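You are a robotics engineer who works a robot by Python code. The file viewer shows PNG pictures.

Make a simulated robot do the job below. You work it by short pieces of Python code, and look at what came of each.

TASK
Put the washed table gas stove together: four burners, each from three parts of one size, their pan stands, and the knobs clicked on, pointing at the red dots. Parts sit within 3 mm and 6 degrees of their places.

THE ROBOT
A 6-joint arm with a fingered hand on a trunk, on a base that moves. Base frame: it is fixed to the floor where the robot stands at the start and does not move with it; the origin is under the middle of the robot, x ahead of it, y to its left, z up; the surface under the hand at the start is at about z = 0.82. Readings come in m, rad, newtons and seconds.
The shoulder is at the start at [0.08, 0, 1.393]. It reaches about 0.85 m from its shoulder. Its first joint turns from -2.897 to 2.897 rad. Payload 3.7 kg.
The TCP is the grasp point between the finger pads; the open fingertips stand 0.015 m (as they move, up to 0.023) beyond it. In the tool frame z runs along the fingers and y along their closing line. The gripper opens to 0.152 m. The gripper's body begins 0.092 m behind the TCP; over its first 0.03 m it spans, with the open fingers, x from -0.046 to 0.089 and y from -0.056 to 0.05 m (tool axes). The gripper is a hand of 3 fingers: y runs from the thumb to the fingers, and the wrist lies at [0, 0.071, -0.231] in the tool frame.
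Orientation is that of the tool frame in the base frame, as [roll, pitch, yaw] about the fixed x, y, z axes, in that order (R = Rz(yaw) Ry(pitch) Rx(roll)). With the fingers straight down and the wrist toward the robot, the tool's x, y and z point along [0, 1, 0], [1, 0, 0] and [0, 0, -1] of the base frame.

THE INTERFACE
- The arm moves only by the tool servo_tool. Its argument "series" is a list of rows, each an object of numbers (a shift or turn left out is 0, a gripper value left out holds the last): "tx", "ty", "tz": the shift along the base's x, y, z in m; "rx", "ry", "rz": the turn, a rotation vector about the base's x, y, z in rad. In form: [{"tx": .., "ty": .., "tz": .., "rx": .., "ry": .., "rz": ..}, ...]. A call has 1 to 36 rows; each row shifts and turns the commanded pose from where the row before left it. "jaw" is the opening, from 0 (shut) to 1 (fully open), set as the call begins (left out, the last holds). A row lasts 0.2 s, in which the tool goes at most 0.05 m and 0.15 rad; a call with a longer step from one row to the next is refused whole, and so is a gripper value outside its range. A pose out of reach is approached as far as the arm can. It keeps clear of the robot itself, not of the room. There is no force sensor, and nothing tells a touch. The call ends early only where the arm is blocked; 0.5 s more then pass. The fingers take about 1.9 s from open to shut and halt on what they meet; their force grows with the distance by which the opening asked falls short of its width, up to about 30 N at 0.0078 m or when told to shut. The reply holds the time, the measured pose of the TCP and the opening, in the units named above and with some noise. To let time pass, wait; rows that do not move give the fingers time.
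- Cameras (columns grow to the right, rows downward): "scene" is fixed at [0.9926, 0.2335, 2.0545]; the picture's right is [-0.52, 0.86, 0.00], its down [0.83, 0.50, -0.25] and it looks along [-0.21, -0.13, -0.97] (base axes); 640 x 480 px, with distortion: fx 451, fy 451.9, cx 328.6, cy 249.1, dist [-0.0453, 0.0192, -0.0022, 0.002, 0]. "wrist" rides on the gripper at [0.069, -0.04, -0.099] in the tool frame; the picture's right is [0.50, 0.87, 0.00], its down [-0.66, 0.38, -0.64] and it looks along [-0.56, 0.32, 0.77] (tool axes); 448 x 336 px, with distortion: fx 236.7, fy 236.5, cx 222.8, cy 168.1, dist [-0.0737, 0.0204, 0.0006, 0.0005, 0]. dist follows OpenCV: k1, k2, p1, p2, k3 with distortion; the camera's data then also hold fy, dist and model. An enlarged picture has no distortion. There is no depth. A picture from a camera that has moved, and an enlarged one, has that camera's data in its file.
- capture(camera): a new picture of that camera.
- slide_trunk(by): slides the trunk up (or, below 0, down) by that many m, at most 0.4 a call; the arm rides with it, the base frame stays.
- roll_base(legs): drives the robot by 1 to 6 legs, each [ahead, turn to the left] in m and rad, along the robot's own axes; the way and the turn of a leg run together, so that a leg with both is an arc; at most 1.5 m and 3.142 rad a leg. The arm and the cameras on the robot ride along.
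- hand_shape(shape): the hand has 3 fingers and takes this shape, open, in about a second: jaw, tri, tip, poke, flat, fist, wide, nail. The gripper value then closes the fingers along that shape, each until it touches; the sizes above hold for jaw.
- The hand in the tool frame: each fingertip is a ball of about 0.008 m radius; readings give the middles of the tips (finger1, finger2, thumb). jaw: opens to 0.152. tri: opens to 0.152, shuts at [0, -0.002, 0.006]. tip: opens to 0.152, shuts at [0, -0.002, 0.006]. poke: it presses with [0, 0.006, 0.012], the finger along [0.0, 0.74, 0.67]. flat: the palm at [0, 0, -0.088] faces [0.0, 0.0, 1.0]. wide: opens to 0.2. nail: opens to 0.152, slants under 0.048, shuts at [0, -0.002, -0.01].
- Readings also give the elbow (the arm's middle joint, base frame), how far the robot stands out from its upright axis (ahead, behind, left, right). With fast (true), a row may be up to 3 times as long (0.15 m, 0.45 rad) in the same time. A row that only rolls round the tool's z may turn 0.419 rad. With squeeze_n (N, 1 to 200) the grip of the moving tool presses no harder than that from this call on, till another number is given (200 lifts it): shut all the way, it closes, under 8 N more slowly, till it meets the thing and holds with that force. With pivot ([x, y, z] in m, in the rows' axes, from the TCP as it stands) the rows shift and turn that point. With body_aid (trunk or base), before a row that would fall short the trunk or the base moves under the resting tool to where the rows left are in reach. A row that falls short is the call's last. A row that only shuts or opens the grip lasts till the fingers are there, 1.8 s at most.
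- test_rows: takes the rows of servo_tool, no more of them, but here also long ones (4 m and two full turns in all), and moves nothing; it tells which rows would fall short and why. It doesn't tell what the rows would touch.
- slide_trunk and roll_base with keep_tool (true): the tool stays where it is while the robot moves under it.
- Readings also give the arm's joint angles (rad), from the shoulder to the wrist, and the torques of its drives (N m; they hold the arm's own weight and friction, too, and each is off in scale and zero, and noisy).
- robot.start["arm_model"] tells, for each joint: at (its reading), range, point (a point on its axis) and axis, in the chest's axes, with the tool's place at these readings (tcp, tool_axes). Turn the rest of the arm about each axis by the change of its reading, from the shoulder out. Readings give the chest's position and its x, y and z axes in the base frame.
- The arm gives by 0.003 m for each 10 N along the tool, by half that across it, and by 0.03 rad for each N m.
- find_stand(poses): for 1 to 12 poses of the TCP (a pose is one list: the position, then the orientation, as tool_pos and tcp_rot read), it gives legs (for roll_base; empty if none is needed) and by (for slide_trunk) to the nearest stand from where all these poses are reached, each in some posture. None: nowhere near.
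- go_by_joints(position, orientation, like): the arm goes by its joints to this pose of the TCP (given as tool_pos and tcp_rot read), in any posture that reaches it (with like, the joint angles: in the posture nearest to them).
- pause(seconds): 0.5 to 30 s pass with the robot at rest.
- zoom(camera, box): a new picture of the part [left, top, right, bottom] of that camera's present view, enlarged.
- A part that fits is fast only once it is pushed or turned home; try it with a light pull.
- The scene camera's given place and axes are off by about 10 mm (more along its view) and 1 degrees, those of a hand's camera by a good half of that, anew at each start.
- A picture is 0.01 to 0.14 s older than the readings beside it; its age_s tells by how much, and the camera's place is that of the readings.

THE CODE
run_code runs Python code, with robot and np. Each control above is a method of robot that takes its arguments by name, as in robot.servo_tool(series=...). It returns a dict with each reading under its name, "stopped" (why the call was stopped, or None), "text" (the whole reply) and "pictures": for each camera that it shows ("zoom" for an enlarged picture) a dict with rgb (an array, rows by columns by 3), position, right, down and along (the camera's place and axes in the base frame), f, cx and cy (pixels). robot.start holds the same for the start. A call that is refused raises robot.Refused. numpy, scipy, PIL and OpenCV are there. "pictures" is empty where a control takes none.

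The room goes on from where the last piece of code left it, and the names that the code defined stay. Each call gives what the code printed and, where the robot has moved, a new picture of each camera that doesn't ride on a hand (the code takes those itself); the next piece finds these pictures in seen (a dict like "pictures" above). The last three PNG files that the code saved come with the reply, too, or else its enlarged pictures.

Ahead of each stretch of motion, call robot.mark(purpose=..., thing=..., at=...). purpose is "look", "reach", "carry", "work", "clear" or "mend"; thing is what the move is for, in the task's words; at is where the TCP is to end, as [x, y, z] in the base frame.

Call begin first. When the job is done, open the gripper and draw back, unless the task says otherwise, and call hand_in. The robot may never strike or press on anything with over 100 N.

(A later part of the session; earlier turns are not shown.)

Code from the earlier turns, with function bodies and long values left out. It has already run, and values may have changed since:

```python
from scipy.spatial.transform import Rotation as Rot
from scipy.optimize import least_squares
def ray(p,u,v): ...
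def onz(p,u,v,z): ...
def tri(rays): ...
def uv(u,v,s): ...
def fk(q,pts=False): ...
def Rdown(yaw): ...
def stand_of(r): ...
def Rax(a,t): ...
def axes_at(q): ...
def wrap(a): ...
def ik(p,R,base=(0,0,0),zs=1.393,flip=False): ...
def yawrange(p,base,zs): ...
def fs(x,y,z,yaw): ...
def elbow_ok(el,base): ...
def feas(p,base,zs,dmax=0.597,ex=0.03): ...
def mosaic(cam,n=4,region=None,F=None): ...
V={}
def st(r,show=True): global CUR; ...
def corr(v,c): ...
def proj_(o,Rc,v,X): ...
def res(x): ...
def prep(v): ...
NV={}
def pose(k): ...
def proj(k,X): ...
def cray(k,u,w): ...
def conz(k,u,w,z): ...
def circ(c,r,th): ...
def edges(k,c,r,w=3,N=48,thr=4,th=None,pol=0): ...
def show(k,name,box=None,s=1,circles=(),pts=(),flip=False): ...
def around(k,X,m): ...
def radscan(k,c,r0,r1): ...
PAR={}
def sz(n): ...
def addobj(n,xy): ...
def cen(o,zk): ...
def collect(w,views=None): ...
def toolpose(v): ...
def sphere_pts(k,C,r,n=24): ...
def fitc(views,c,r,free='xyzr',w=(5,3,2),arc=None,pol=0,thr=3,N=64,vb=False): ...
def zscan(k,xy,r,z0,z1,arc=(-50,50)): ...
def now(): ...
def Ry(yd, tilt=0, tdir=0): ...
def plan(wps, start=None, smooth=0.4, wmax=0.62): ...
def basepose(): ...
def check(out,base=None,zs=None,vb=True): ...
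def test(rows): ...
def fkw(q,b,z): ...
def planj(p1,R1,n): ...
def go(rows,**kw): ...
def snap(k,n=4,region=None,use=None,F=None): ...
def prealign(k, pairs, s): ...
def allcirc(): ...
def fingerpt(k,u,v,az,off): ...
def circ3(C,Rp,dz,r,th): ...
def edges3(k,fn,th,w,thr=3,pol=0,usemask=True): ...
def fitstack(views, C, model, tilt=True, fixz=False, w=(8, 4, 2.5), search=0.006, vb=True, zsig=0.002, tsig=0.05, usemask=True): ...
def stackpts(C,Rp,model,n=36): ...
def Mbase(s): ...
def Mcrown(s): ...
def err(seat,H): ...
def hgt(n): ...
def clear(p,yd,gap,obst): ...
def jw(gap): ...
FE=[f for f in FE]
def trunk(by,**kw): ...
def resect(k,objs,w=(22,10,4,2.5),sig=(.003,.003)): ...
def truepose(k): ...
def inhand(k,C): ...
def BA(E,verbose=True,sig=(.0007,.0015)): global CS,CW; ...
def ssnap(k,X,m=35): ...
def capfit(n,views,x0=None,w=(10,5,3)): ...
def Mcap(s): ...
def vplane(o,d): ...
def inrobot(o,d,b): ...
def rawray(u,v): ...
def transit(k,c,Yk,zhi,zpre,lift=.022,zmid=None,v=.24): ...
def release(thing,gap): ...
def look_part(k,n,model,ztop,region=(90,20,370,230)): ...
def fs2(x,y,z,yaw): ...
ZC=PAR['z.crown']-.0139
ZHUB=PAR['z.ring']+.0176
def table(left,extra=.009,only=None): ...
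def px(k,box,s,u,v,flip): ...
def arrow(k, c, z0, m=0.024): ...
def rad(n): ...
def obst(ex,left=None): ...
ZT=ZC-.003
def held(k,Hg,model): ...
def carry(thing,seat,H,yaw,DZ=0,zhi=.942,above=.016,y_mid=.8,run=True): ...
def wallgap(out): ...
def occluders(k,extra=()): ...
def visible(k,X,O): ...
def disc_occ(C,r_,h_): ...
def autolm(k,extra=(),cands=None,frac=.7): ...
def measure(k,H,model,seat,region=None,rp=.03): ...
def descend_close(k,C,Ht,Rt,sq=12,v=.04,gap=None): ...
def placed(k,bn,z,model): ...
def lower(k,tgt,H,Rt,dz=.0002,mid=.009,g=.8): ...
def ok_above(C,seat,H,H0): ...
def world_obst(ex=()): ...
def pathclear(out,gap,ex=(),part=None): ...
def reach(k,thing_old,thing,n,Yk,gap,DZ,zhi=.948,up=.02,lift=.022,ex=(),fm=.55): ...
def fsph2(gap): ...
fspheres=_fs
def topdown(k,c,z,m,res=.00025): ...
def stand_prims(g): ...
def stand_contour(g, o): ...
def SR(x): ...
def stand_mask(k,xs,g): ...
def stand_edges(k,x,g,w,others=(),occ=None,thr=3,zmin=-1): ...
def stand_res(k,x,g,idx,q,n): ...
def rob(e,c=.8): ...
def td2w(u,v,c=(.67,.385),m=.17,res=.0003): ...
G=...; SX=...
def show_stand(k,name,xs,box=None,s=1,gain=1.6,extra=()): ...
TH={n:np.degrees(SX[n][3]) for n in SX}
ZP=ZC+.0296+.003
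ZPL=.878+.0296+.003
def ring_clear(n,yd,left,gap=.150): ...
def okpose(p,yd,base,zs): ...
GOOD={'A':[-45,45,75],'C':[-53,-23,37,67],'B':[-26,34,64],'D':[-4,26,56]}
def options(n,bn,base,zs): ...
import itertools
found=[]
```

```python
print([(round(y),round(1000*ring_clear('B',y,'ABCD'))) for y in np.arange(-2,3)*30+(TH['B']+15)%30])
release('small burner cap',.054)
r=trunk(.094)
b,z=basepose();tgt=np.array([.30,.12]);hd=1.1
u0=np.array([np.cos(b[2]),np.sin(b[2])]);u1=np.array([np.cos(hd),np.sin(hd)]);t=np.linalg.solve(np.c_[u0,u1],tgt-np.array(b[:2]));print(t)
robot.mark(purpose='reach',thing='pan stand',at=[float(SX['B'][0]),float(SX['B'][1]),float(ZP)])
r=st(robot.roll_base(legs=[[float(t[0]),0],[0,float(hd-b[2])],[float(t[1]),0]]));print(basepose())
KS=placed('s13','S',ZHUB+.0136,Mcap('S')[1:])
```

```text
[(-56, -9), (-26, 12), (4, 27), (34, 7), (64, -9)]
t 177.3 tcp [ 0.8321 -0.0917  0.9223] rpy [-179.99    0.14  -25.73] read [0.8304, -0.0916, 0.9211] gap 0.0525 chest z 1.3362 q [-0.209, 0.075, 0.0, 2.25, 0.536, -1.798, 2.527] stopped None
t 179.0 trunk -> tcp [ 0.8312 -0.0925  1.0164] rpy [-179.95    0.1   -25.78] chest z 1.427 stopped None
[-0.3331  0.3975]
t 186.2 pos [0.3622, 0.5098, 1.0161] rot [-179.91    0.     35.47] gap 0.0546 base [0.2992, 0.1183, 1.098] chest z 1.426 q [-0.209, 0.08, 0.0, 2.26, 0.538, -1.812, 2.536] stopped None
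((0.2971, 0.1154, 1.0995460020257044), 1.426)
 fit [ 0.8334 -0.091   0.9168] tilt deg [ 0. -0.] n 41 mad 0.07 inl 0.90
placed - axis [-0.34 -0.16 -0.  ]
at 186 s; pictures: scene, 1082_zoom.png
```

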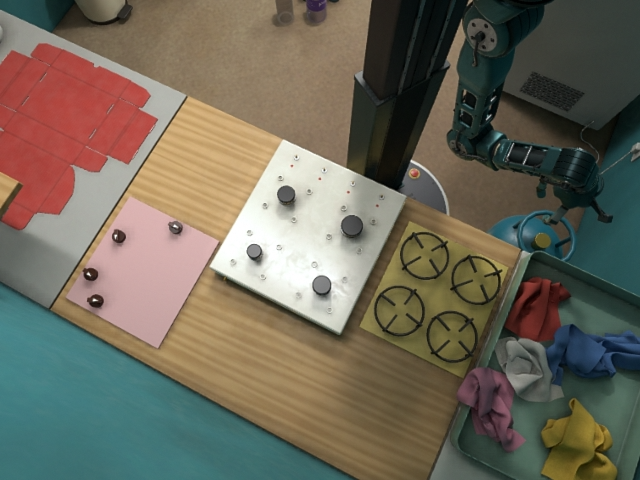

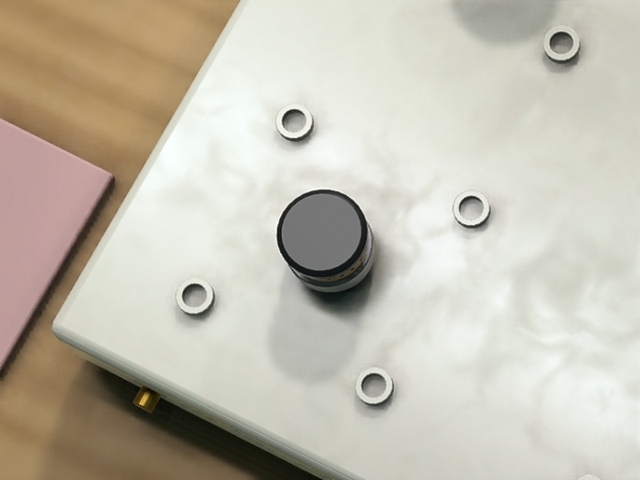

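```python
b,z=basepose()
for zs in (z,1.45):
    print(zs)
    for n in 'ABCD': print(' ',n,{bn:options(n,bn,b,zs) for bn in('M1','S','L','M2')})
for n,y0 in (('B',-25.5),('A',-44.5),('C',-52.6),('D',-3.6)):
    for z_ in (ZP,.9,.965): s=ik(np.r_[SX[n][:2],z_],Ry(y0),b,z);print(n,z_,s[0],round(s[1],2),s[2])
```

```text
1.426
  A {'M1': [], 'S': [], 'L': [(0.26, -45, -56)], 'M2': [(0.26, -45, -56)]}
  B {'M1': [(0.17, -26, -116)], 'S': [], 'L': [(0.08, 34, -56)], 'M2': [(0.17, -26, -26), (0.08, 34, -56)]}
  C {'M1': [], 'S': [(0.24, -53, -86)], 'L': [(0.28, -23, -56), (0.24, -53, -86)], 'M2': [(0.43, -23, -56), (0.12, -53, -86)]}
  D {'M1': [(0.17, -4, -116)], 'S': [], 'L': [], 'M2': [(0.32, -4, -26)]}
1.45
  A {'M1': [], 'S': [], 'L': [(0.29, -45, -56)], 'M2': [(0.29, -45, -56)]}
  B {'M1': [(0.19, -26, -116)], 'S': [], 'L': [(0.15, 34, -56)], 'M2': [(0.19, -26, -26), (0.15, 34, -56)]}
  C {'M1': [], 'S': [], 'L': [(0.35, -23, -56), (0.26, -53, -86)], 'M2': [(0.5, -23, -56), (0.14, -53, -86)]}
  D {'M1': [(0.19, -4, -116)], 'S': [], 'L': [], 'M2': [(0.38, -4, -26)]}
B 0.8584580424345098 [ 0.3343  0.0042  0.      1.7155  0.2619 -1.0687  2.7323] 0.27 [0.3599 0.2118 1.0849]
B 0.9 [ 0.3343  0.0155  0.      1.8607  0.244  -1.2203  2.7752] 0.23 [0.3626 0.2144 1.0854]
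B 0.965 [ 0.3343  0.0713  0.      2.0518  0.2303 -1.4604  2.8347] 0.17 [0.3763 0.2276 1.0881]
A 0.8584580424345098 [ 0.7858 -0.2304  0.      1.9467  0.3399 -1.1008  2.603 ] 0.4 [0.2919 0.173  1.0858]
A 0.9 [ 0.7858 -0.2189  0.      2.0953  0.3183 -1.2522  2.659 ] 0.34 [0.2956 0.1742 1.0853]
A 0.965 [ 0.7858 -0.1573  0.      2.2998  0.3025 -1.5058  2.7416] 0.26 [0.3156 0.1807 1.0835]
C 0.8584580424345098 [ 0.8659  0.2524  0.      1.3937  0.3134 -1.0147  2.6433] 0.36 [0.4495 0.2141 1.1043]
C 0.9 [ 0.8659  0.255   0.      1.5475  0.2891 -1.164   2.6956] 0.31 [0.4503 0.2143 1.1047]
C 0.965 [ 0.8659  0.2958  0.      1.739   0.2695 -1.3875  2.7624] 0.24 [0.463  0.2173 1.1098]
D 0.8584580424345098 [ 0.6193  0.552   0.      0.904   0.6508 -1.14    1.9303] 0.87 [0.5188 0.283  1.1539]
D 0.9 [ 0.6193  0.5248  0.      1.1122  0.6108 -1.2863  2.0441] 0.72 [0.5121 0.2795 1.1483]
D 0.965 [ 0.6193  0.5365  0.      1.3385  0.5855 -1.4833  2.1803] 0.52 [0.515  0.281  1.1507]
at 186 s; pictures: none, as the robot has not moved
```

```python
def stand_fit(k,x0,tilt=False,w=(14,7,4,2.5),others=(),occ=None,zsig=.002,zmin=-1,vb=True):
    x=np.array(x0,float);occ=occluders(k) if occ is None and k[0]=='w' else occ
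    for ww in w:
        e=stand_edges(k,x,G,ww,others,occ,zmin=zmin)
        def rs(y): return np.r_[rob(stand_res(k,y,G,*e),.8 if ww<5 else 4),(y[2]-x0[2])/zsig,y[4:]/(.03 if tilt else 1e-5)]
        x=least_squares(rs,x,x_scale=[.001]*3+[.01]*3,max_nfev=15).x
    e_=stand_res(k,x,G,*e)
    if vb: print(' stand',x[:3],'ang',np.degrees(x[3:]).round(2),'n',len(e_),'mad %.2f inl %.2f'%(np.median(abs(e_)),np.mean(abs(e_)<1.3)))
    return x
def pickyaw(n,y0): return y0+((TH[n]+15-y0+15)%30-15)
n='B';Yk=pickyaw(n,-26);c=SX[n][:2]
p,R=now()
rows,out=plan([(np.r_[c+[-.015,.0],.965],Ry(Yk),.2),(np.r_[c,.93],None,.12),(np.r_[c,ZP+.03],None,.08)],start=(p,R),smooth=.5);check(out);t_=test(rows)
if 'every row' in t_['text']:
    r=go(rows,jaw=jw(.149));print(r['fingertips'])
    snap('w57',use=set());x=stand_fit('w57',SX[n],others=[SX[m] for m in SX if m!=n]);print('in hand',inhand('w57',x[:3]))
    show_stand('w57','a.png',[x],s=.75)
```

```text
rows 16 unreach [] min margin 0.17 dmax 0.430 elbow zmin 1.085 elbow ahead min 0.116 max dq 0.07 q end [ 0.3342  0.0104  0.      1.8223  0.2479 -1.1781  2.7643]
TEST every row is in reach
fingertips at the last pose, as now bent (base frame): [[0.601, 0.43, 0.881], [0.545, 0.457, 0.881], [0.596, 0.492, 0.881]]
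t 189.6 tcp [0.581  0.46   0.8881] rpy [-179.9     0.28  -25.28] read [0.5812, 0.4599, 0.8863] gap 0.15 chest z 1.4247 q [0.337, 0.007, 0.0, 1.819, 0.257, -1.169, 2.756] stopped None
[[0.0721, 0.0412, 0.0058], [-0.0722, 0.042, 0.0057], [-0.0001, -0.083, 0.0062]]
 stand [0.5797 0.4586 0.8278] ang [-40.54  -0.     0.  ] n 319 mad 0.37 inl 0.92
in hand [-0.0003  0.0018  0.0602]
at 190 s; pictures: scene, a.png
```

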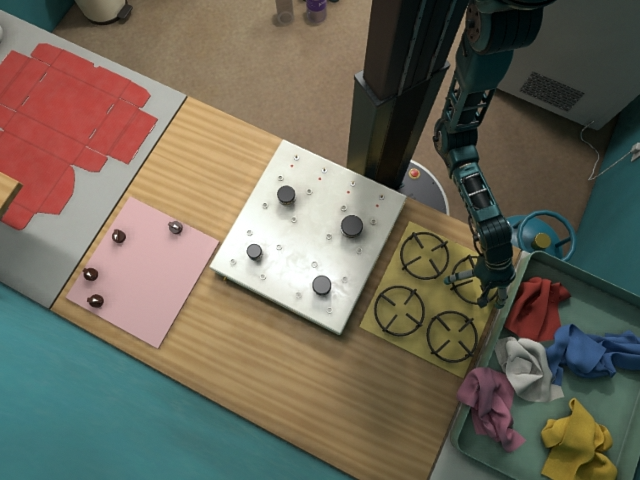

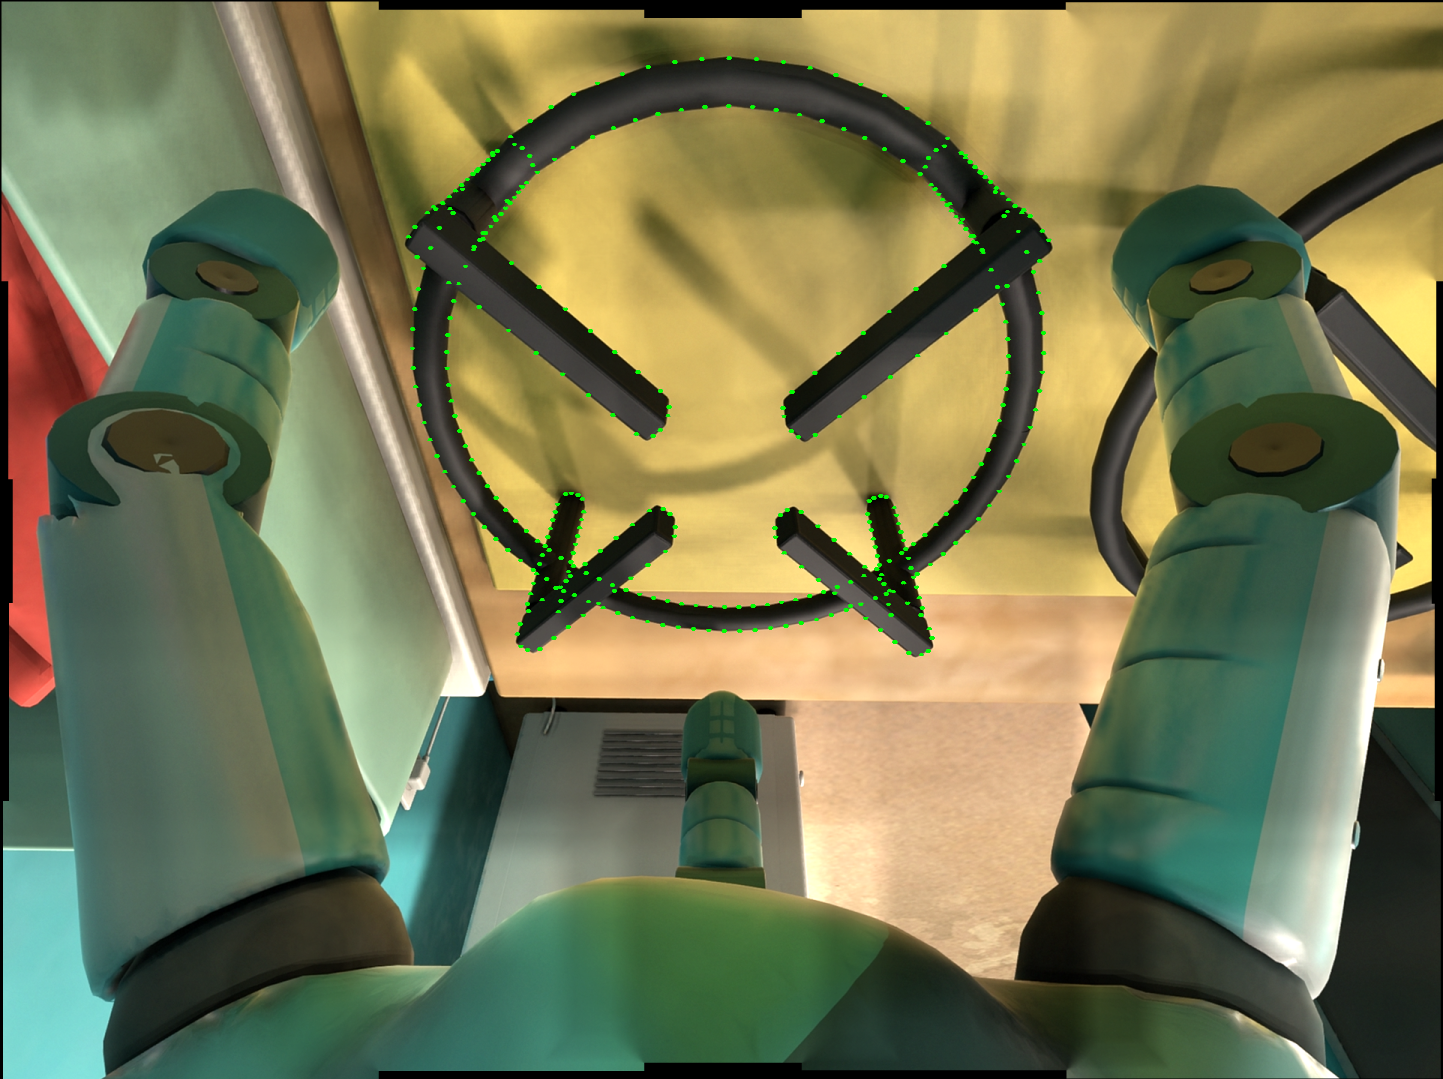

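```python
r=descend_close('w57',x[:3],[0,0,.0313],Ry(Yk),sq=15,v=.05)
def stand_inhand(k,x):
    p,R=truepose(k);return R.T@(x[:3]-p),R.T@SR(x)
def stand_from(k,Hs):
    p,R=truepose(k);Rs=R@Hs[1];yaw=np.arctan2(Rs[1,0],Rs[0,0]);rv=Rot.from_matrix(Rs@Rax([0,0,1],-yaw)).as_rotvec();return np.r_[p+R@Hs[0],yaw+rv[2],rv[:2]]
Hs0=(np.array([0,0,.0313]),Ry(Yk).T@SR(x))
snap('w58',region=(60,20,390,250),use=set());x=stand_fit('w58',stand_from('w58',Hs0),tilt=True,others=[SX[m] for m in SX if m!=n],w=(20,10,5,2.5));Hs=stand_inhand('w58',x);print('in hand',Hs[0])
show_stand('w58','a.png',[x],s=1)
```

```text
rows 5 unreach [] min margin 0.25 dmax 0.449 elbow zmin 1.083 elbow ahead min 0.112 max dq 0.03 q end [ 0.335  -0.002   0.      1.73    0.2611 -1.0769  2.734 ]
t 190.9 tcp [0.5815 0.4588 0.8594] rpy [179.84  -0.17 -25.84] read [0.5804, 0.4593, 0.8579] gap 0.15 chest z 1.4247 q [0.33, -0.002, 0.0, 1.721, 0.251, -1.065, 2.742] stopped None
[0.36, 7.17, 0.89, 5.93, 0.34, 0.53, -0.01]
t 192.7 tcp [0.5806 0.4584 0.859 ] rpy [-179.9    -0.23  -25.82] read [0.5804, 0.4592, 0.8579] gap 0.1302 chest z 1.4247 q [0.33, -0.005, 0.0, 1.723, 0.251, -1.061, 2.74] stopped None
[[0.0617, 0.0358, 0.0056], [-0.0643, 0.0373, 0.006], [-0.0002, -0.0727, 0.0075]] [0.52, 7.0, 0.73, 6.48, 0.37, 0.61, 0.06]
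 stand [0.5802 0.4582 0.8274] ang [-40.75  -0.01  -0.03] n 266 mad 0.34 inl 0.82
in hand [-0.0004  0.0005  0.0316]
at 193 s; pictures: scene, a.png
```

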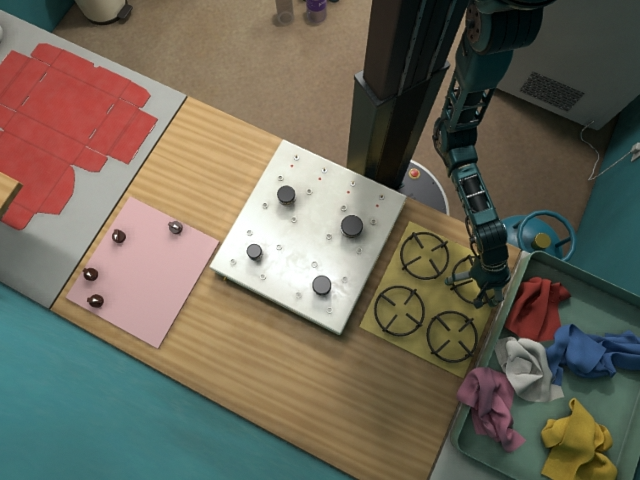

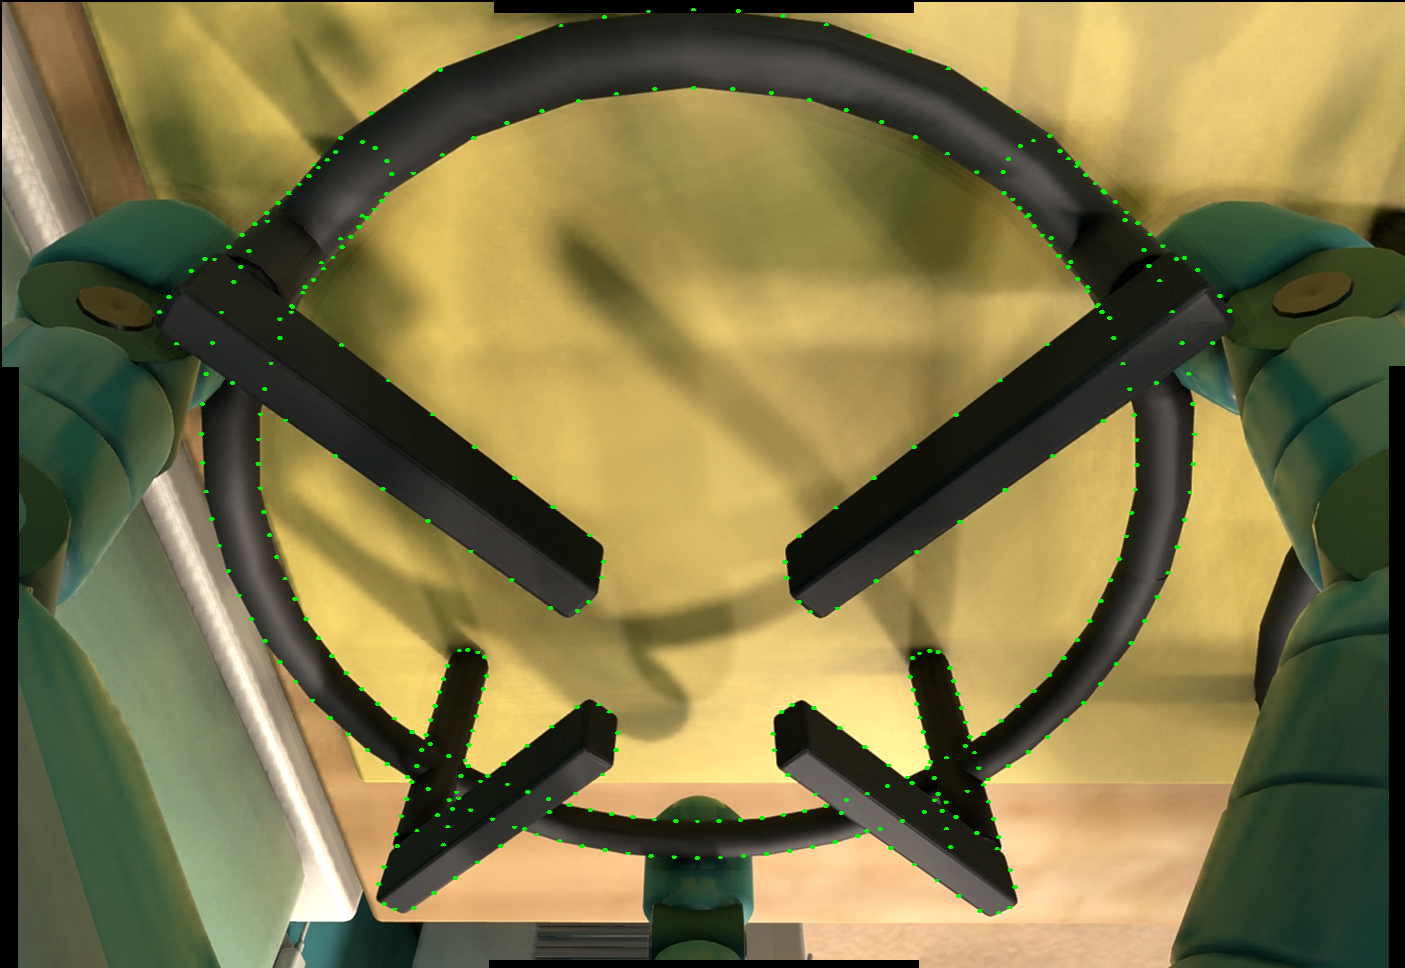

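```python
ZST=PAR['z.stove'];ANG=np.radians(49.42)
def shoulder():
    b,z=basepose();return np.array(b[:2])+.08*np.array([np.cos(b[2]),np.sin(b[2])])
def arcpts(p0,p1,y0,y1,z0,z1,v,n=5,t0=0.,t1=1.,bulge=0):
    s=shoulder();a0,a1=[np.arctan2(*(p[:2]-s)[::-1]) for p in(p0,p1)];r0,r1=[np.linalg.norm(p[:2]-s) for p in(p0,p1)];W_=[]
    for t in np.linspace(t0,t1,n):
        a=a0+(a1-a0)*t;r_=r0+(r1-r0)*t+bulge*4*t*(1-t);W_.append((np.r_[s+r_*np.array([np.cos(a),np.sin(a)]),z0+(z1-z0)*(t-t0)/(t1-t0)],Ry(y0+(y1-y0)*t),v))
    return W_
def stand_target(bn,Hs,yaw_near):
    # tool pose that puts the held stand level in its sockets
    best=None
    for j in range(4):
        Rt=Rax([0,0,1],ANG+j*np.pi/2)@Hs[1].T;y=np.degrees(np.arctan2(Rt[1,0],Rt[0,0]))
        if best is None or abs(wrap(np.radians(y-yaw_near)))<best[0]: best=(abs(wrap(np.radians(y-yaw_near))),Rt,y)
    return cen(bn,ZST)-best[1]@Hs[0],best[1],best[2]
def stand_spheres(Hs):
    return [np.r_[Hs[0]+Hs[1]@np.array([.065*np.cos(a),.065*np.sin(a),zz]),.0042] for a in np.arange(4)*np.pi/2 for zz in(.003,.012,.02)]+[np.r_[Hs[0]+Hs[1]@np.array([.065*np.cos(a),.065*np.sin(a),.0283]),.004] for a in np.arange(36)*np.pi/18]
def carry_stand(k,n,bn,Hs,yaw_near,zc=.967,bulge=0.,above=.014):
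    tp,Rt,y1=stand_target(bn,Hs,yaw_near);p,R=truepose(k);y0=np.degrees(np.arctan2(R[1,0],R[0,0]))
    wps=[(np.r_[p[:2],.925],None,.12)]+arcpts(p,tp,y0,y1,zc-.005,zc,.22,5,.12,.97,bulge)+[(np.r_[tp[:2],zc-.018],Rt,.1),(tp+[0,0,above],None,.07)]
    rows,out=plan(wps,start=(p,R),smooth=.5);check(out);t_=test(rows);pc=pathclear(out[2:],.137,ex=('st'+n,),part=stand_spheres(Hs));print('path',pc,'yaw',y1)
    if 'every row' not in t_['text'] or pc[0]<.005: return False
    robot.mark(purpose='carry',thing='pan stand',at=[float(a) for a in tp]);go(rows);return True
def stand_occ(x):
    Rs=SR(x);O=[(x[:3]+Rs@np.array([.065*np.cos(a),.065*np.sin(a),.0283]),.0042) for a in np.arange(120)*np.pi/60]
    for a in np.arange(4)*np.pi/2:
        e=np.array([np.cos(a),np.sin(a),0]);O+=[(x[:3]+Rs@(e*.065+[0,0,zz]),.0047) for zz in np.arange(.002,.05,.003)]+[(x[:3]+Rs@(e*r_+[0,0,.0495]),.006) for r_ in np.arange(.02,.069,.003)]
    return O
def measure_stand(k,bn,Hs,frac=.55):
    snap(k,region=(40,0,410,270),use=set());x0=stand_from(k,Hs)
    extra=stand_occ(x0)+[o for m in ONSTOVE for o in stand_occ(ONSTOVE[m])]
    lms=autolm(k,extra,frac=frac);print(' landmarks',sorted(lms))
    O=occluders(k,extra);NV[k]=np.zeros(6)
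    for ww in (16,7,4,2.5):
        E=[]
        for f in FE:
            if f[0] in lms:
                th=np.arange(48)*np.pi/24;th=th[visible(k,circ(cen(f[0],f[1]),PAR[f[2]],th),O)]
                e=edges(k,cen(f[0],f[1]),PAR[f[2]],w=ww,pol=f[3],th=th) if len(th)>5 else None
                if e is not None:E.append((f,*e))
        def rs(y):
            NV[k]=y;e=np.concatenate([((proj(k,circ(cen(f[0],f[1]),PAR[f[2]],th))-q)*n_).sum(1) for f,th,q,n_ in E]);return np.r_[rob(e,.8 if ww<5 else 4),y/np.array([.001]*3+[.002]*3)]
        s=least_squares(rs,NV[k],x_scale=.001);rs(s.x)
    o,Rc=pose(k);print(' resect shift mm',(Rc@s.x[:3]*1000).round(2),'rot mrad',(Rc@s.x[3:]*1000).round(2),'n',len(s.fun),'mad %.2f'%(2*np.median(abs(s.fun))))
    x=stand_fit(k,stand_from(k,Hs),tilt=True,w=(10,5,2.5));Hs=stand_inhand(k,x)
    feet=np.array([x[:3]+SR(x)@np.array([.065*np.cos(a),.065*np.sin(a),0]) for a in np.arange(4)*np.pi/2]);socks=np.array([cen(bn+c_,ZST) for c_ in 'abcd'])
    er=np.array([f-socks[np.linalg.norm(socks-f,axis=1).argmin()] for f in feet]);print(' in hand',Hs[0],'feet-socket mm\n',(er*1000).round(2))
    show_stand(k,'a.png',[x],s=.85,extra=np.vstack([circ(cen(f[0],f[1]),PAR[f[2]],np.arange(8)*np.pi/4) for f in FE if f[0] in lms]))
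    return x,Hs,er
ONSTOVE={};STANDS={m:(np.r_[SX[m][:2],0],ZC+.056) for m in SX}
if carry_stand('w58','B','M1',Hs,-116):
    STANDS.pop('B');x,Hs,er=measure_stand('w59','M1',Hs)
```

```text
rows 23 unreach [] min margin 0.17 dmax 0.456 elbow zmin 1.083 elbow ahead min 0.045 max dq 0.11 q end [ 1.8945  0.2197  0.      1.6924  0.2308 -1.2498  2.7952]
TEST every row is in reach
fingertips at the last pose, as now bent (base frame): [[0.594, -0.145, 0.917], [0.648, -0.031, 0.916], [0.719, -0.136, 0.915]]
path (0.0076, 'stove') yaw -115.65055494515559
t 197.9 tcp [ 0.6533 -0.1045  0.9229] rpy [ 179.73   -0.18 -115.32] read [0.6531, -0.1051, 0.9205] gap 0.13 chest z 1.4247 q [1.897, 0.218, 0.0, 1.686, 0.234, -1.25, 2.786] stopped None
 landmarks ['La', 'Ld', 'M1b', 'M1c', 'M2a', 'd1']
 resect shift mm [ 1.48 -1.35 -0.25] rot mrad [ 1.09 -0.31 -0.56] n 250 mad 0.32
 stand [ 0.6552 -0.105   0.8911] ang [-130.56    0.54    0.64] n 267 mad 0.34 inl 0.84
 in hand [-0.0009 -0.0001  0.0316] feet-socket mm
 [[ 1.03 -0.34 13.28]
 [ 1.03 -0.3  12.32]
 [ 1.   -0.27 13.25]
 [ 1.01 -0.32 14.21]]
at 198 s; pictures: scene, a.png
```

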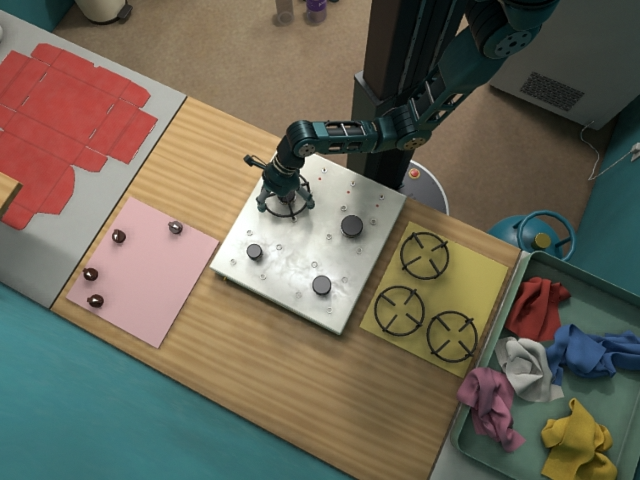

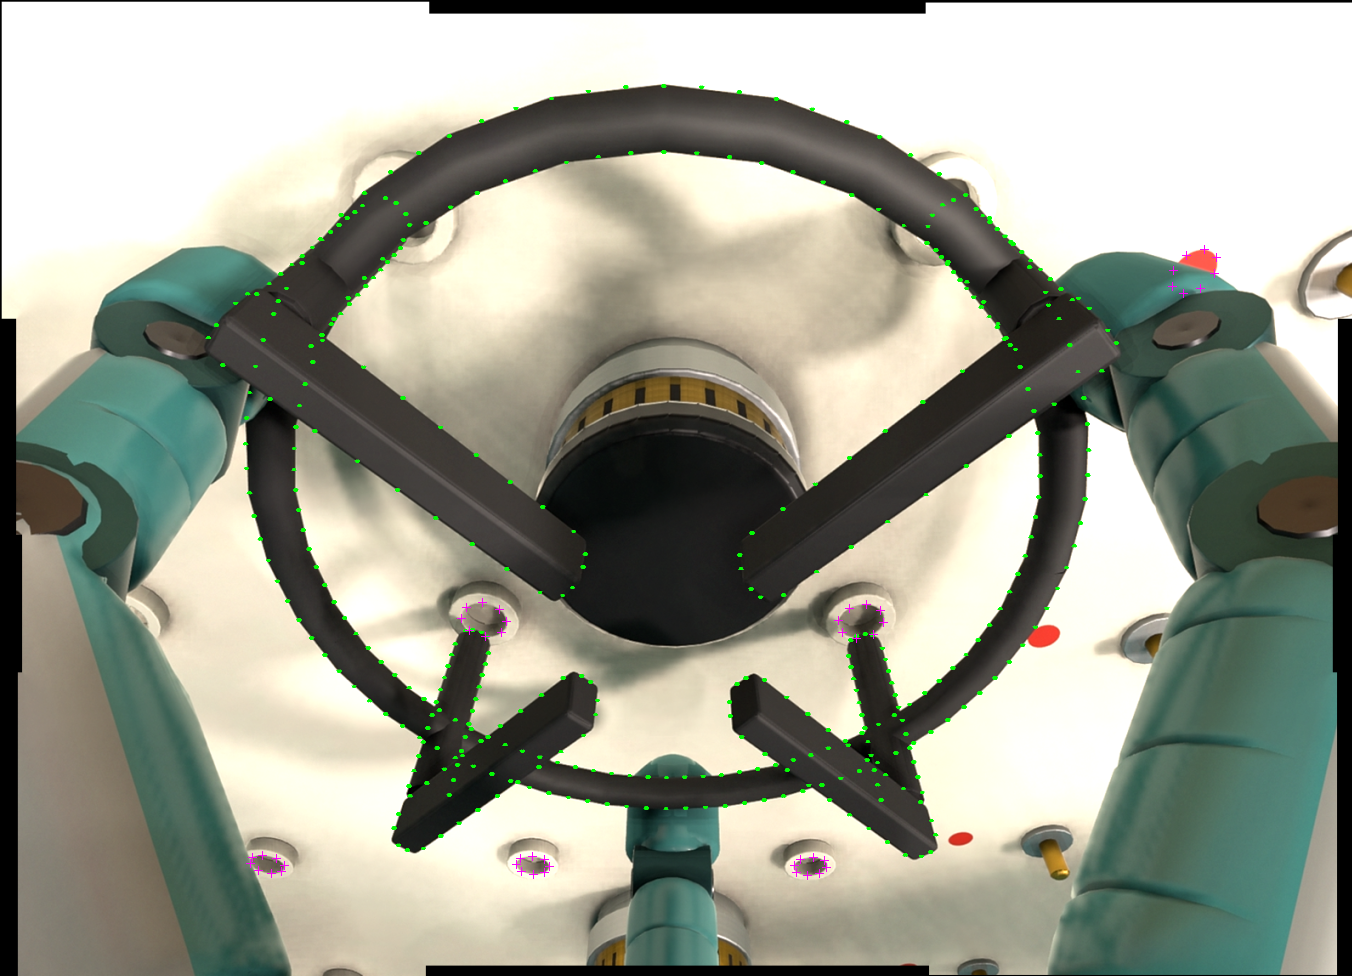

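```python
import inspect
print(x,Hs,er)
print(now())
```

```text
[ 0.6552 -0.105   0.8911 -2.2788  0.0094  0.0112] (array([-0.0009, -0.0001,  0.0316]), array([[ 0.9649,  0.2624,  0.0056],
       [ 0.2624, -0.9649, -0.0092],
       [ 0.003 ,  0.0104, -0.9999]])) [[ 0.001  -0.0003  0.0133]
 [ 0.001  -0.0003  0.0123]
 [ 0.001  -0.0003  0.0133]
 [ 0.001  -0.0003  0.0142]]
(array([ 0.6533, -0.1045,  0.9229]), array([[-0.4276, -0.9039, -0.0056],
       [-0.904 ,  0.4276, -0.0008],
       [ 0.0031,  0.0047, -1.    ]]))
at 198 s; pictures: none, as the robot has not moved
```

```python
tp,Rt,y=stand_target('M1',Hs,-116);print(tp,y)
robot.mark(purpose='carry',thing='pan stand',at=[float(a) for a in tp])
r=lower('w59',cen('M1',ZST),Hs[0],Rt,dz=.0008,mid=.009,g=.8)
x,Hs2,er=measure_stand('w60','M1',Hs)
```

```text
[ 0.6536 -0.1052  0.9095] -115.36772952860443
t 199.2 tcp [ 0.6533 -0.1046  0.9105] rpy [-179.44   -0.17 -115.62] read [0.6523, -0.1041, 0.9099] gap 0.13 chest z 1.4247 q [1.899, 0.199, 0.0, 1.66, 0.241, -1.19, 2.775] stopped None
[0.16, 11.64, 0.6, 6.34, 0.37, 0.6, 0.09]
 landmarks ['La', 'Ld', 'M1b', 'M1c', 'M2a', 'd1', 'd2', 'd3']
 resect shift mm [ 0.96 -0.86  0.27] rot mrad [-0.54 -0.4  -0.5 ] n 285 mad 0.19
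 stand [ 0.6551 -0.105   0.8792] ang [-130.86    0.02   -0.01] n 266 mad 0.41 inl 0.80
 in hand [-0.0009 -0.0001  0.0315] feet-socket mm
 [[ 0.65 -0.11  1.36]
 [ 0.69 -0.56  1.38]
 [ 1.14 -0.49  1.41]
 [ 1.11 -0.06  1.39]]
at 199 s; pictures: scene, a.png
```

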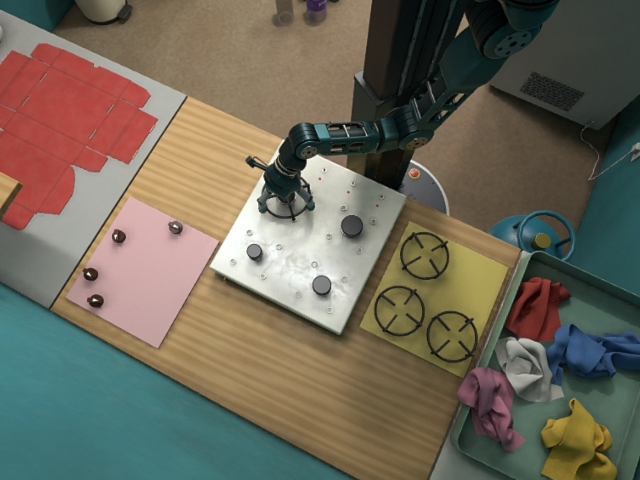

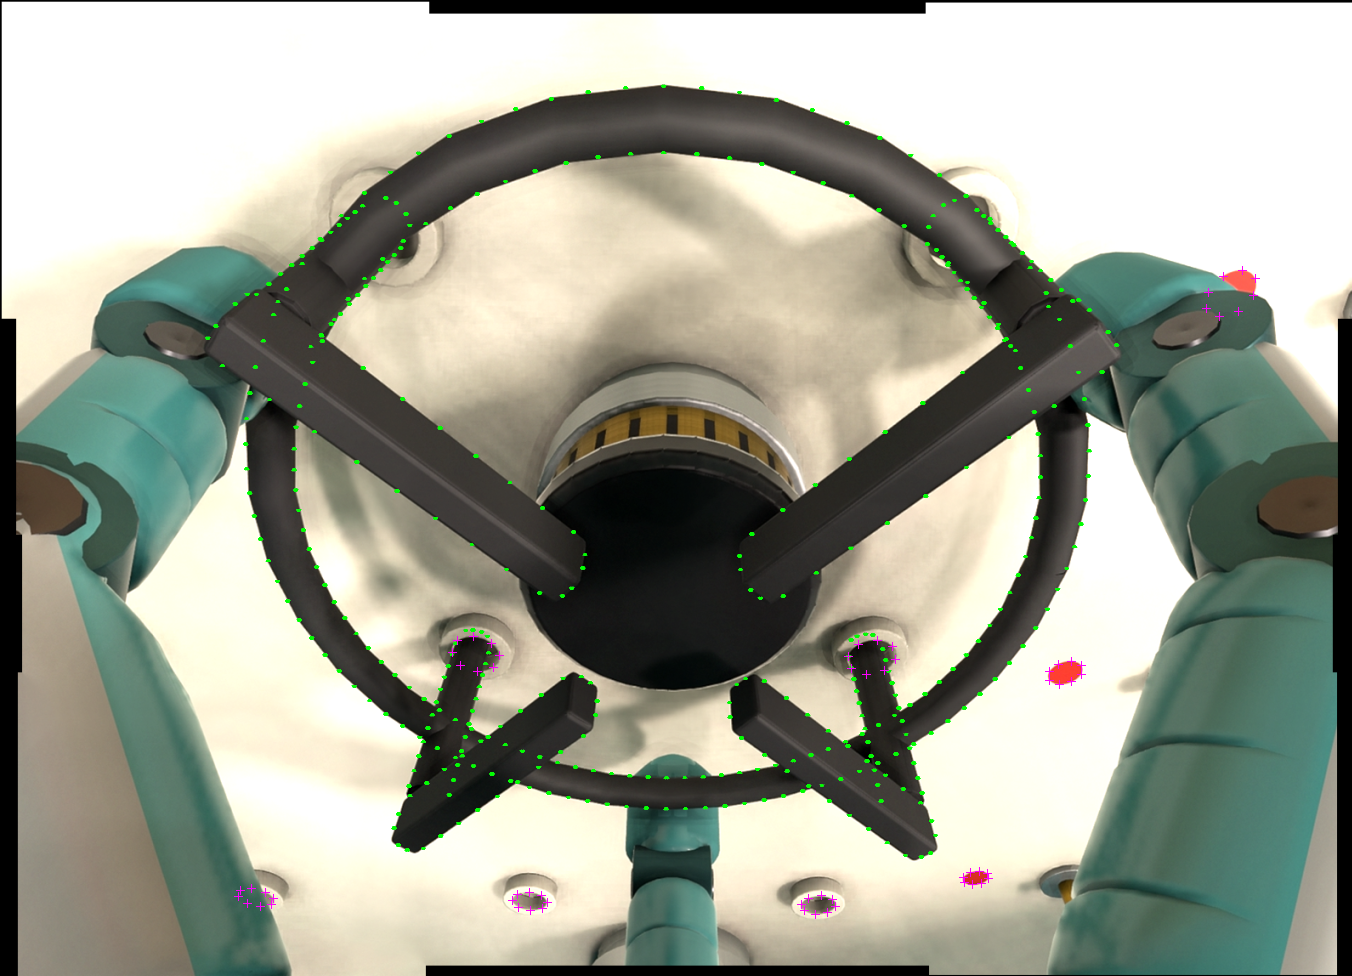

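```python
release('pan stand',.149)
ONSTOVE['M1']=x.copy();STANDS['M1']=(cen('M1',0),0.934)
SX.pop('B',None)
snap('w61',region=(40,0,410,270),use=set())
NV['w61']=NV['w60'].copy()
x1=stand_fit('w61',x,tilt=True,w=(5,2.5));print(x1-x)
print(STANDS,SX,TH,ZP)
```

```text
t 200.6 tcp [ 0.6532 -0.1045  0.9111] rpy [-179.44   -0.1  -115.61] read [0.6523, -0.104, 0.9104] gap 0.1514 chest z 1.4247 q [1.899, 0.199, 0.0, 1.662, 0.243, -1.192, 2.775] stopped None
 stand [ 0.655  -0.105   0.8792] ang [-130.84    0.02   -0.  ] n 284 mad 0.44 inl 0.83
[-0.      0.      0.      0.0004  0.      0.0001]
{'A': (array([0.5925, 0.3049, 0.    ]), 0.8818580424345099), 'C': (array([0.762 , 0.3181, 0.    ]), 0.8818580424345099), 'D': (array([0.7501, 0.4718, 0.    ]), 0.8818580424345099), 'M1': (array([ 0.6543, -0.1047,  0.    ]), 0.934)} {'A': array([ 0.5925,  0.3049,  0.8272, -0.5158,  0.    ,  0.    ]), 'C': array([ 0.762 ,  0.3181,  0.8272, -0.1319,  0.    ,  0.    ]), 'D': array([ 0.7501,  0.4718,  0.8272, -0.3241,  0.    ,  0.    ])} {'A': -29.55427346985823, 'B': -40.517128576673386, 'C': -7.556555148466687, 'D': -18.57153246272699} 0.8584580424345098
at 201 s; pictures: scene, 1187_zoom.png, 1188_zoom.png, 1189_zoom.png
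```

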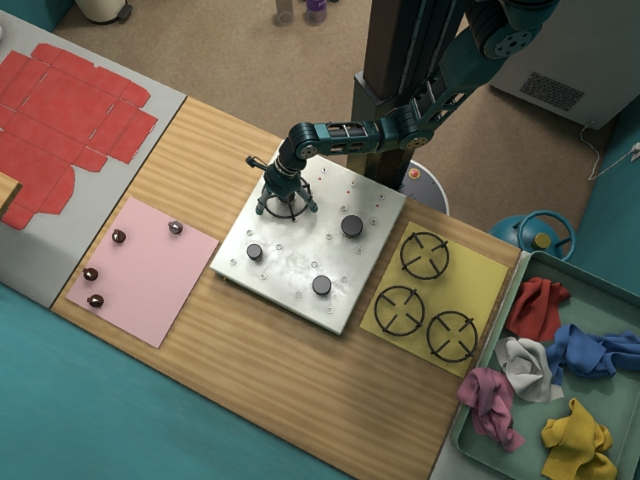

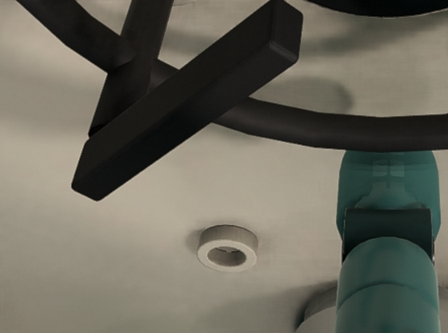

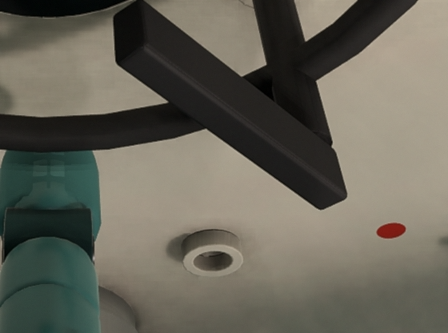

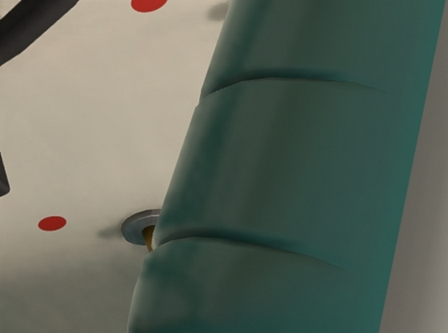

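```python
def approach_stand(n,Yk,zc=.968,dry=False,bulge=0.):
    p,R=now();y0=np.degrees(np.arctan2(R[1,0],R[0,0]));tp=np.r_[SX[n][:2],ZP]
    wps=[(np.r_[p[:2],zc-.012],None,.14)]+arcpts(p,tp,y0,Yk,zc,zc-.012,.24,5,.10,.95,bulge)+[(np.r_[tp[:2],ZP+.065],Ry(Yk),.16),(tp+[0,0,.03],None,.1)]
    rows,out=plan(wps,smooth=.5);check(out);t_=test(rows)
    pc=pathclear(out[3:],.150,ex=('st'+n,));print('path',pc,'ring clear',ring_clear(n,Yk,list(SX)))
    if dry or 'every row' not in t_['text']: return rows,out
    robot.mark(purpose='reach',thing='pan stand',at=[float(a) for a in tp]);go(rows,jaw=jw(.149));return rows,out
Yk=pickyaw('C',-52.6);print(Yk)
rows,out=approach_stand('C',Yk,dry=True)
for p,R in out: print(p,np.degrees(np.arctan2(R[1,0],R[0,0])).round(1))
```

```text
-52.55655514846669
rows 17 unreach [] min margin 0.18 dmax 0.489 elbow zmin 1.098 elbow ahead min 0.046 max dq 0.10 q end [ 0.8699  0.2502  0.      1.5155  0.297  -1.1303  2.6788]
TEST every row is in reach
fingertips at the last pose, as now bent (base frame): [[0.772, 0.236, 0.881], [0.683, 0.351, 0.881], [0.828, 0.369, 0.881]]
path (-0.0009, 'stM1') ring clear 0.023691533253421646
[ 0.6532 -0.1045  0.9111] -115.6
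[ 0.6532 -0.1045  0.9167] -115.6
[ 0.654  -0.1037  0.9321] -115.5
[ 0.6633 -0.0929  0.9518] -113.5
[ 0.6822 -0.0679  0.9636] -109.1
[ 0.7072 -0.0317  0.9664] -102.9
[0.7288 0.0076 0.9652] -96.6
[0.7469 0.0487 0.9637] -90.3
[0.7602 0.0917 0.9623] -84.1
[0.7694 0.1356 0.9609] -77.8
[0.7737 0.1803 0.9596] -71.6
[0.7737 0.2252 0.9582] -65.4
[0.7701 0.2672 0.9543] -59.6
[0.7659 0.2983 0.9421] -55.3
[0.7631 0.3134 0.923 ] -53.2
[0.762  0.3179 0.9037] -52.6
[0.762  0.3181 0.8925] -52.6
[0.762  0.3181 0.8885] -52.6
at 201 s; pictures: scene
```

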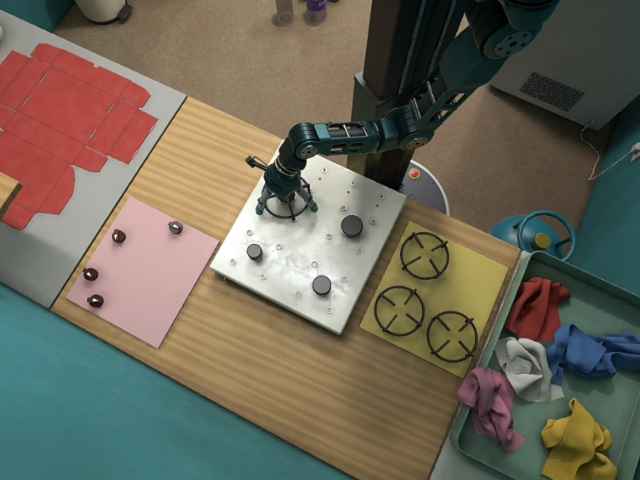

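```python
def approach_stand(n,Yk,zc=.978,dry=False,bulge=0.):
    p,R=now();y0=np.degrees(np.arctan2(R[1,0],R[0,0]));tp=np.r_[SX[n][:2],ZP]
    wps=[(np.r_[p[:2],zc-.004],None,.13)]+arcpts(p,tp,y0,Yk,zc,zc-.018,.24,5,.08,.95,bulge)+[(np.r_[tp[:2],ZP+.065],Ry(Yk),.16),(tp+[0,0,.03],None,.1)]
    rows,out=plan(wps,smooth=.4);check(out);t_=test(rows)
    i0=next(i for i,(a,b) in enumerate(out) if np.linalg.norm(a[:2]-p[:2])>.002)
    pc=pathclear(out[i0-1:],.150,ex=('st'+n,));pc2=pathclear(out[i0:],.150,ex=('st'+n,));print('path',pc,pc2,'ring clear',ring_clear(n,Yk,list(SX)),out[i0-1][0],out[i0][0])
    if dry or 'every row' not in t_['text'] or pc2[0]<.006: return rows,out
    robot.mark(purpose='reach',thing='pan stand',at=[float(a) for a in tp]);go(rows,jaw=jw(.149));return rows,out
rows,out=approach_stand('C',Yk)
if now()[0][1]>.2:
    snap('w62',use=set())
    x=stand_fit('w62',SX['C'],others=[SX[m] for m in SX if m!='C']);show_stand('w62','a.png',[x],s=.6)
```

```text
rows 17 unreach [] min margin 0.17 dmax 0.489 elbow zmin 1.098 elbow ahead min 0.044 max dq 0.11 q end [ 0.8699  0.2502  0.      1.5155  0.297  -1.1303  2.6788]
TEST every row is in reach
fingertips at the last pose, as now bent (base frame): [[0.772, 0.236, 0.882], [0.683, 0.351, 0.881], [0.828, 0.369, 0.882]]
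path (0.0017, 'stM1') (0.0112, 'stM1') ring clear 0.023691533253421646 [ 0.6532 -0.1045  0.9363] [ 0.6555 -0.102   0.9601]
t 204.3 tcp [0.7626 0.3179 0.8873] rpy [179.88  -0.25 -52.61] read [0.7628, 0.3189, 0.8871] gap 0.1515 chest z 1.4247 q [0.864, 0.246, 0.0, 1.51, 0.288, -1.119, 2.683] stopped None
 stand [0.7618 0.3169 0.8267] ang [-7.57 -0.   -0.  ] n 289 mad 0.49 inl 0.88
at 204 s; pictures: scene, a.png
```

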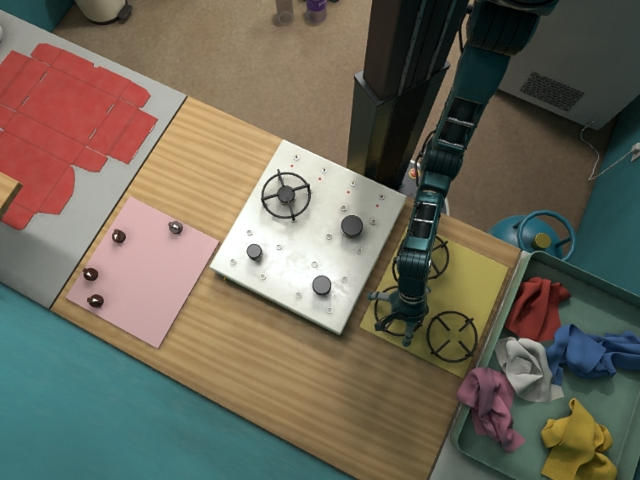

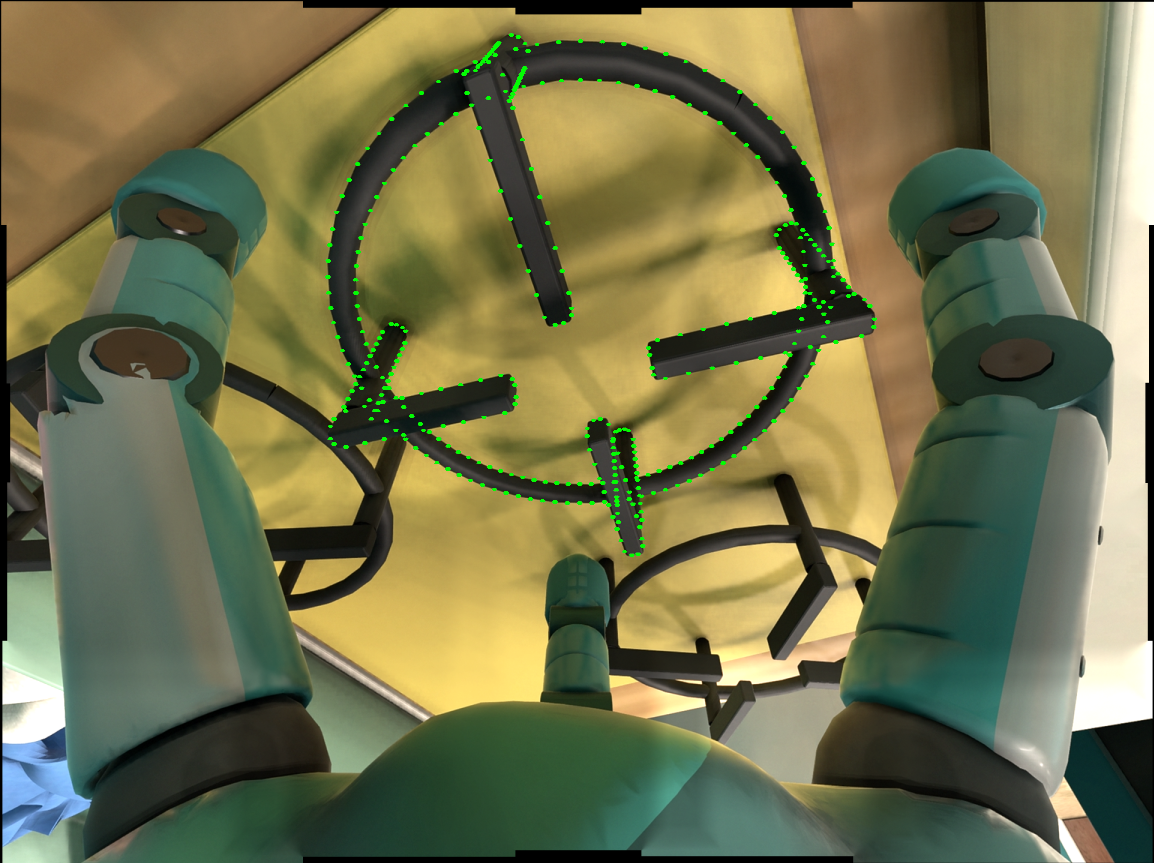

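```python
def grip_stand(k,k2,n,x,Yk):
    descend_close(k,x[:3],[0,0,.0313],Ry(Yk),sq=15,v=.05)
    snap(k2,region=(60,20,390,250),use=set())
    Hs0=(np.array([0,0,.0313]),Ry(Yk).T@SR(x))
    x2=stand_fit(k2,stand_from(k2,Hs0),tilt=True,w=(20,10,5,2.5));Hs=stand_inhand(k2,x2);print(Hs);show_stand(k2,'a.png',[x2],s=.7)
    return x2,Hs
x,Hs=grip_stand('w62','w63','C',x,Yk)
print(stand_target('S',Hs,-85.6))
```

```text
rows 5 unreach [] min margin 0.32 dmax 0.509 elbow zmin 1.102 elbow ahead min 0.155 max dq 0.03 q end [ 0.873   0.2481  0.      1.403   0.3177 -1.0219  2.6362]
t 205.6 tcp [0.761  0.3177 0.8581] rpy [179.93  -0.25 -52.7 ] read [0.7595, 0.3166, 0.8564] gap 0.1515 chest z 1.4247 q [0.867, 0.243, 0.0, 1.405, 0.307, -1.016, 2.642] stopped None
[0.31, 11.99, 0.79, 6.13, 0.39, 0.54, 0.0]
t 207.1 tcp [0.7631 0.3162 0.8581] rpy [-179.72   -0.    -52.65] read [0.7603, 0.3171, 0.857] gap 0.1311 chest z 1.4247 q [0.871, 0.241, 0.0, 1.407, 0.318, -1.012, 2.635] stopped None
[[0.0615, 0.0353, 0.0073], [-0.0635, 0.036, 0.0069], [-0.0005, -0.0747, 0.0069]] [0.08, 12.21, 0.79, 5.97, 0.58, 0.53, 0.06]
 stand [0.763  0.3174 0.8266] ang [-7.37  0.09 -0.  ] n 245 mad 0.48 inl 0.84
(array([-0.0011, -0.0005,  0.0315]), array([[ 0.7036, -0.7106,  0.0014],
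       [-0.7106, -0.7036, -0.0039],
       [ 0.0038,  0.0018, -1.    ]]))
(array([ 0.8333, -0.0919,  0.9093]), array([[ 0.0721, -0.9974,  0.004 ],
       [-0.9974, -0.0721, -0.0011],
       [ 0.0014, -0.0039, -1.    ]]), -85.86469759541895)
at 207 s; pictures: scene, a.png
```

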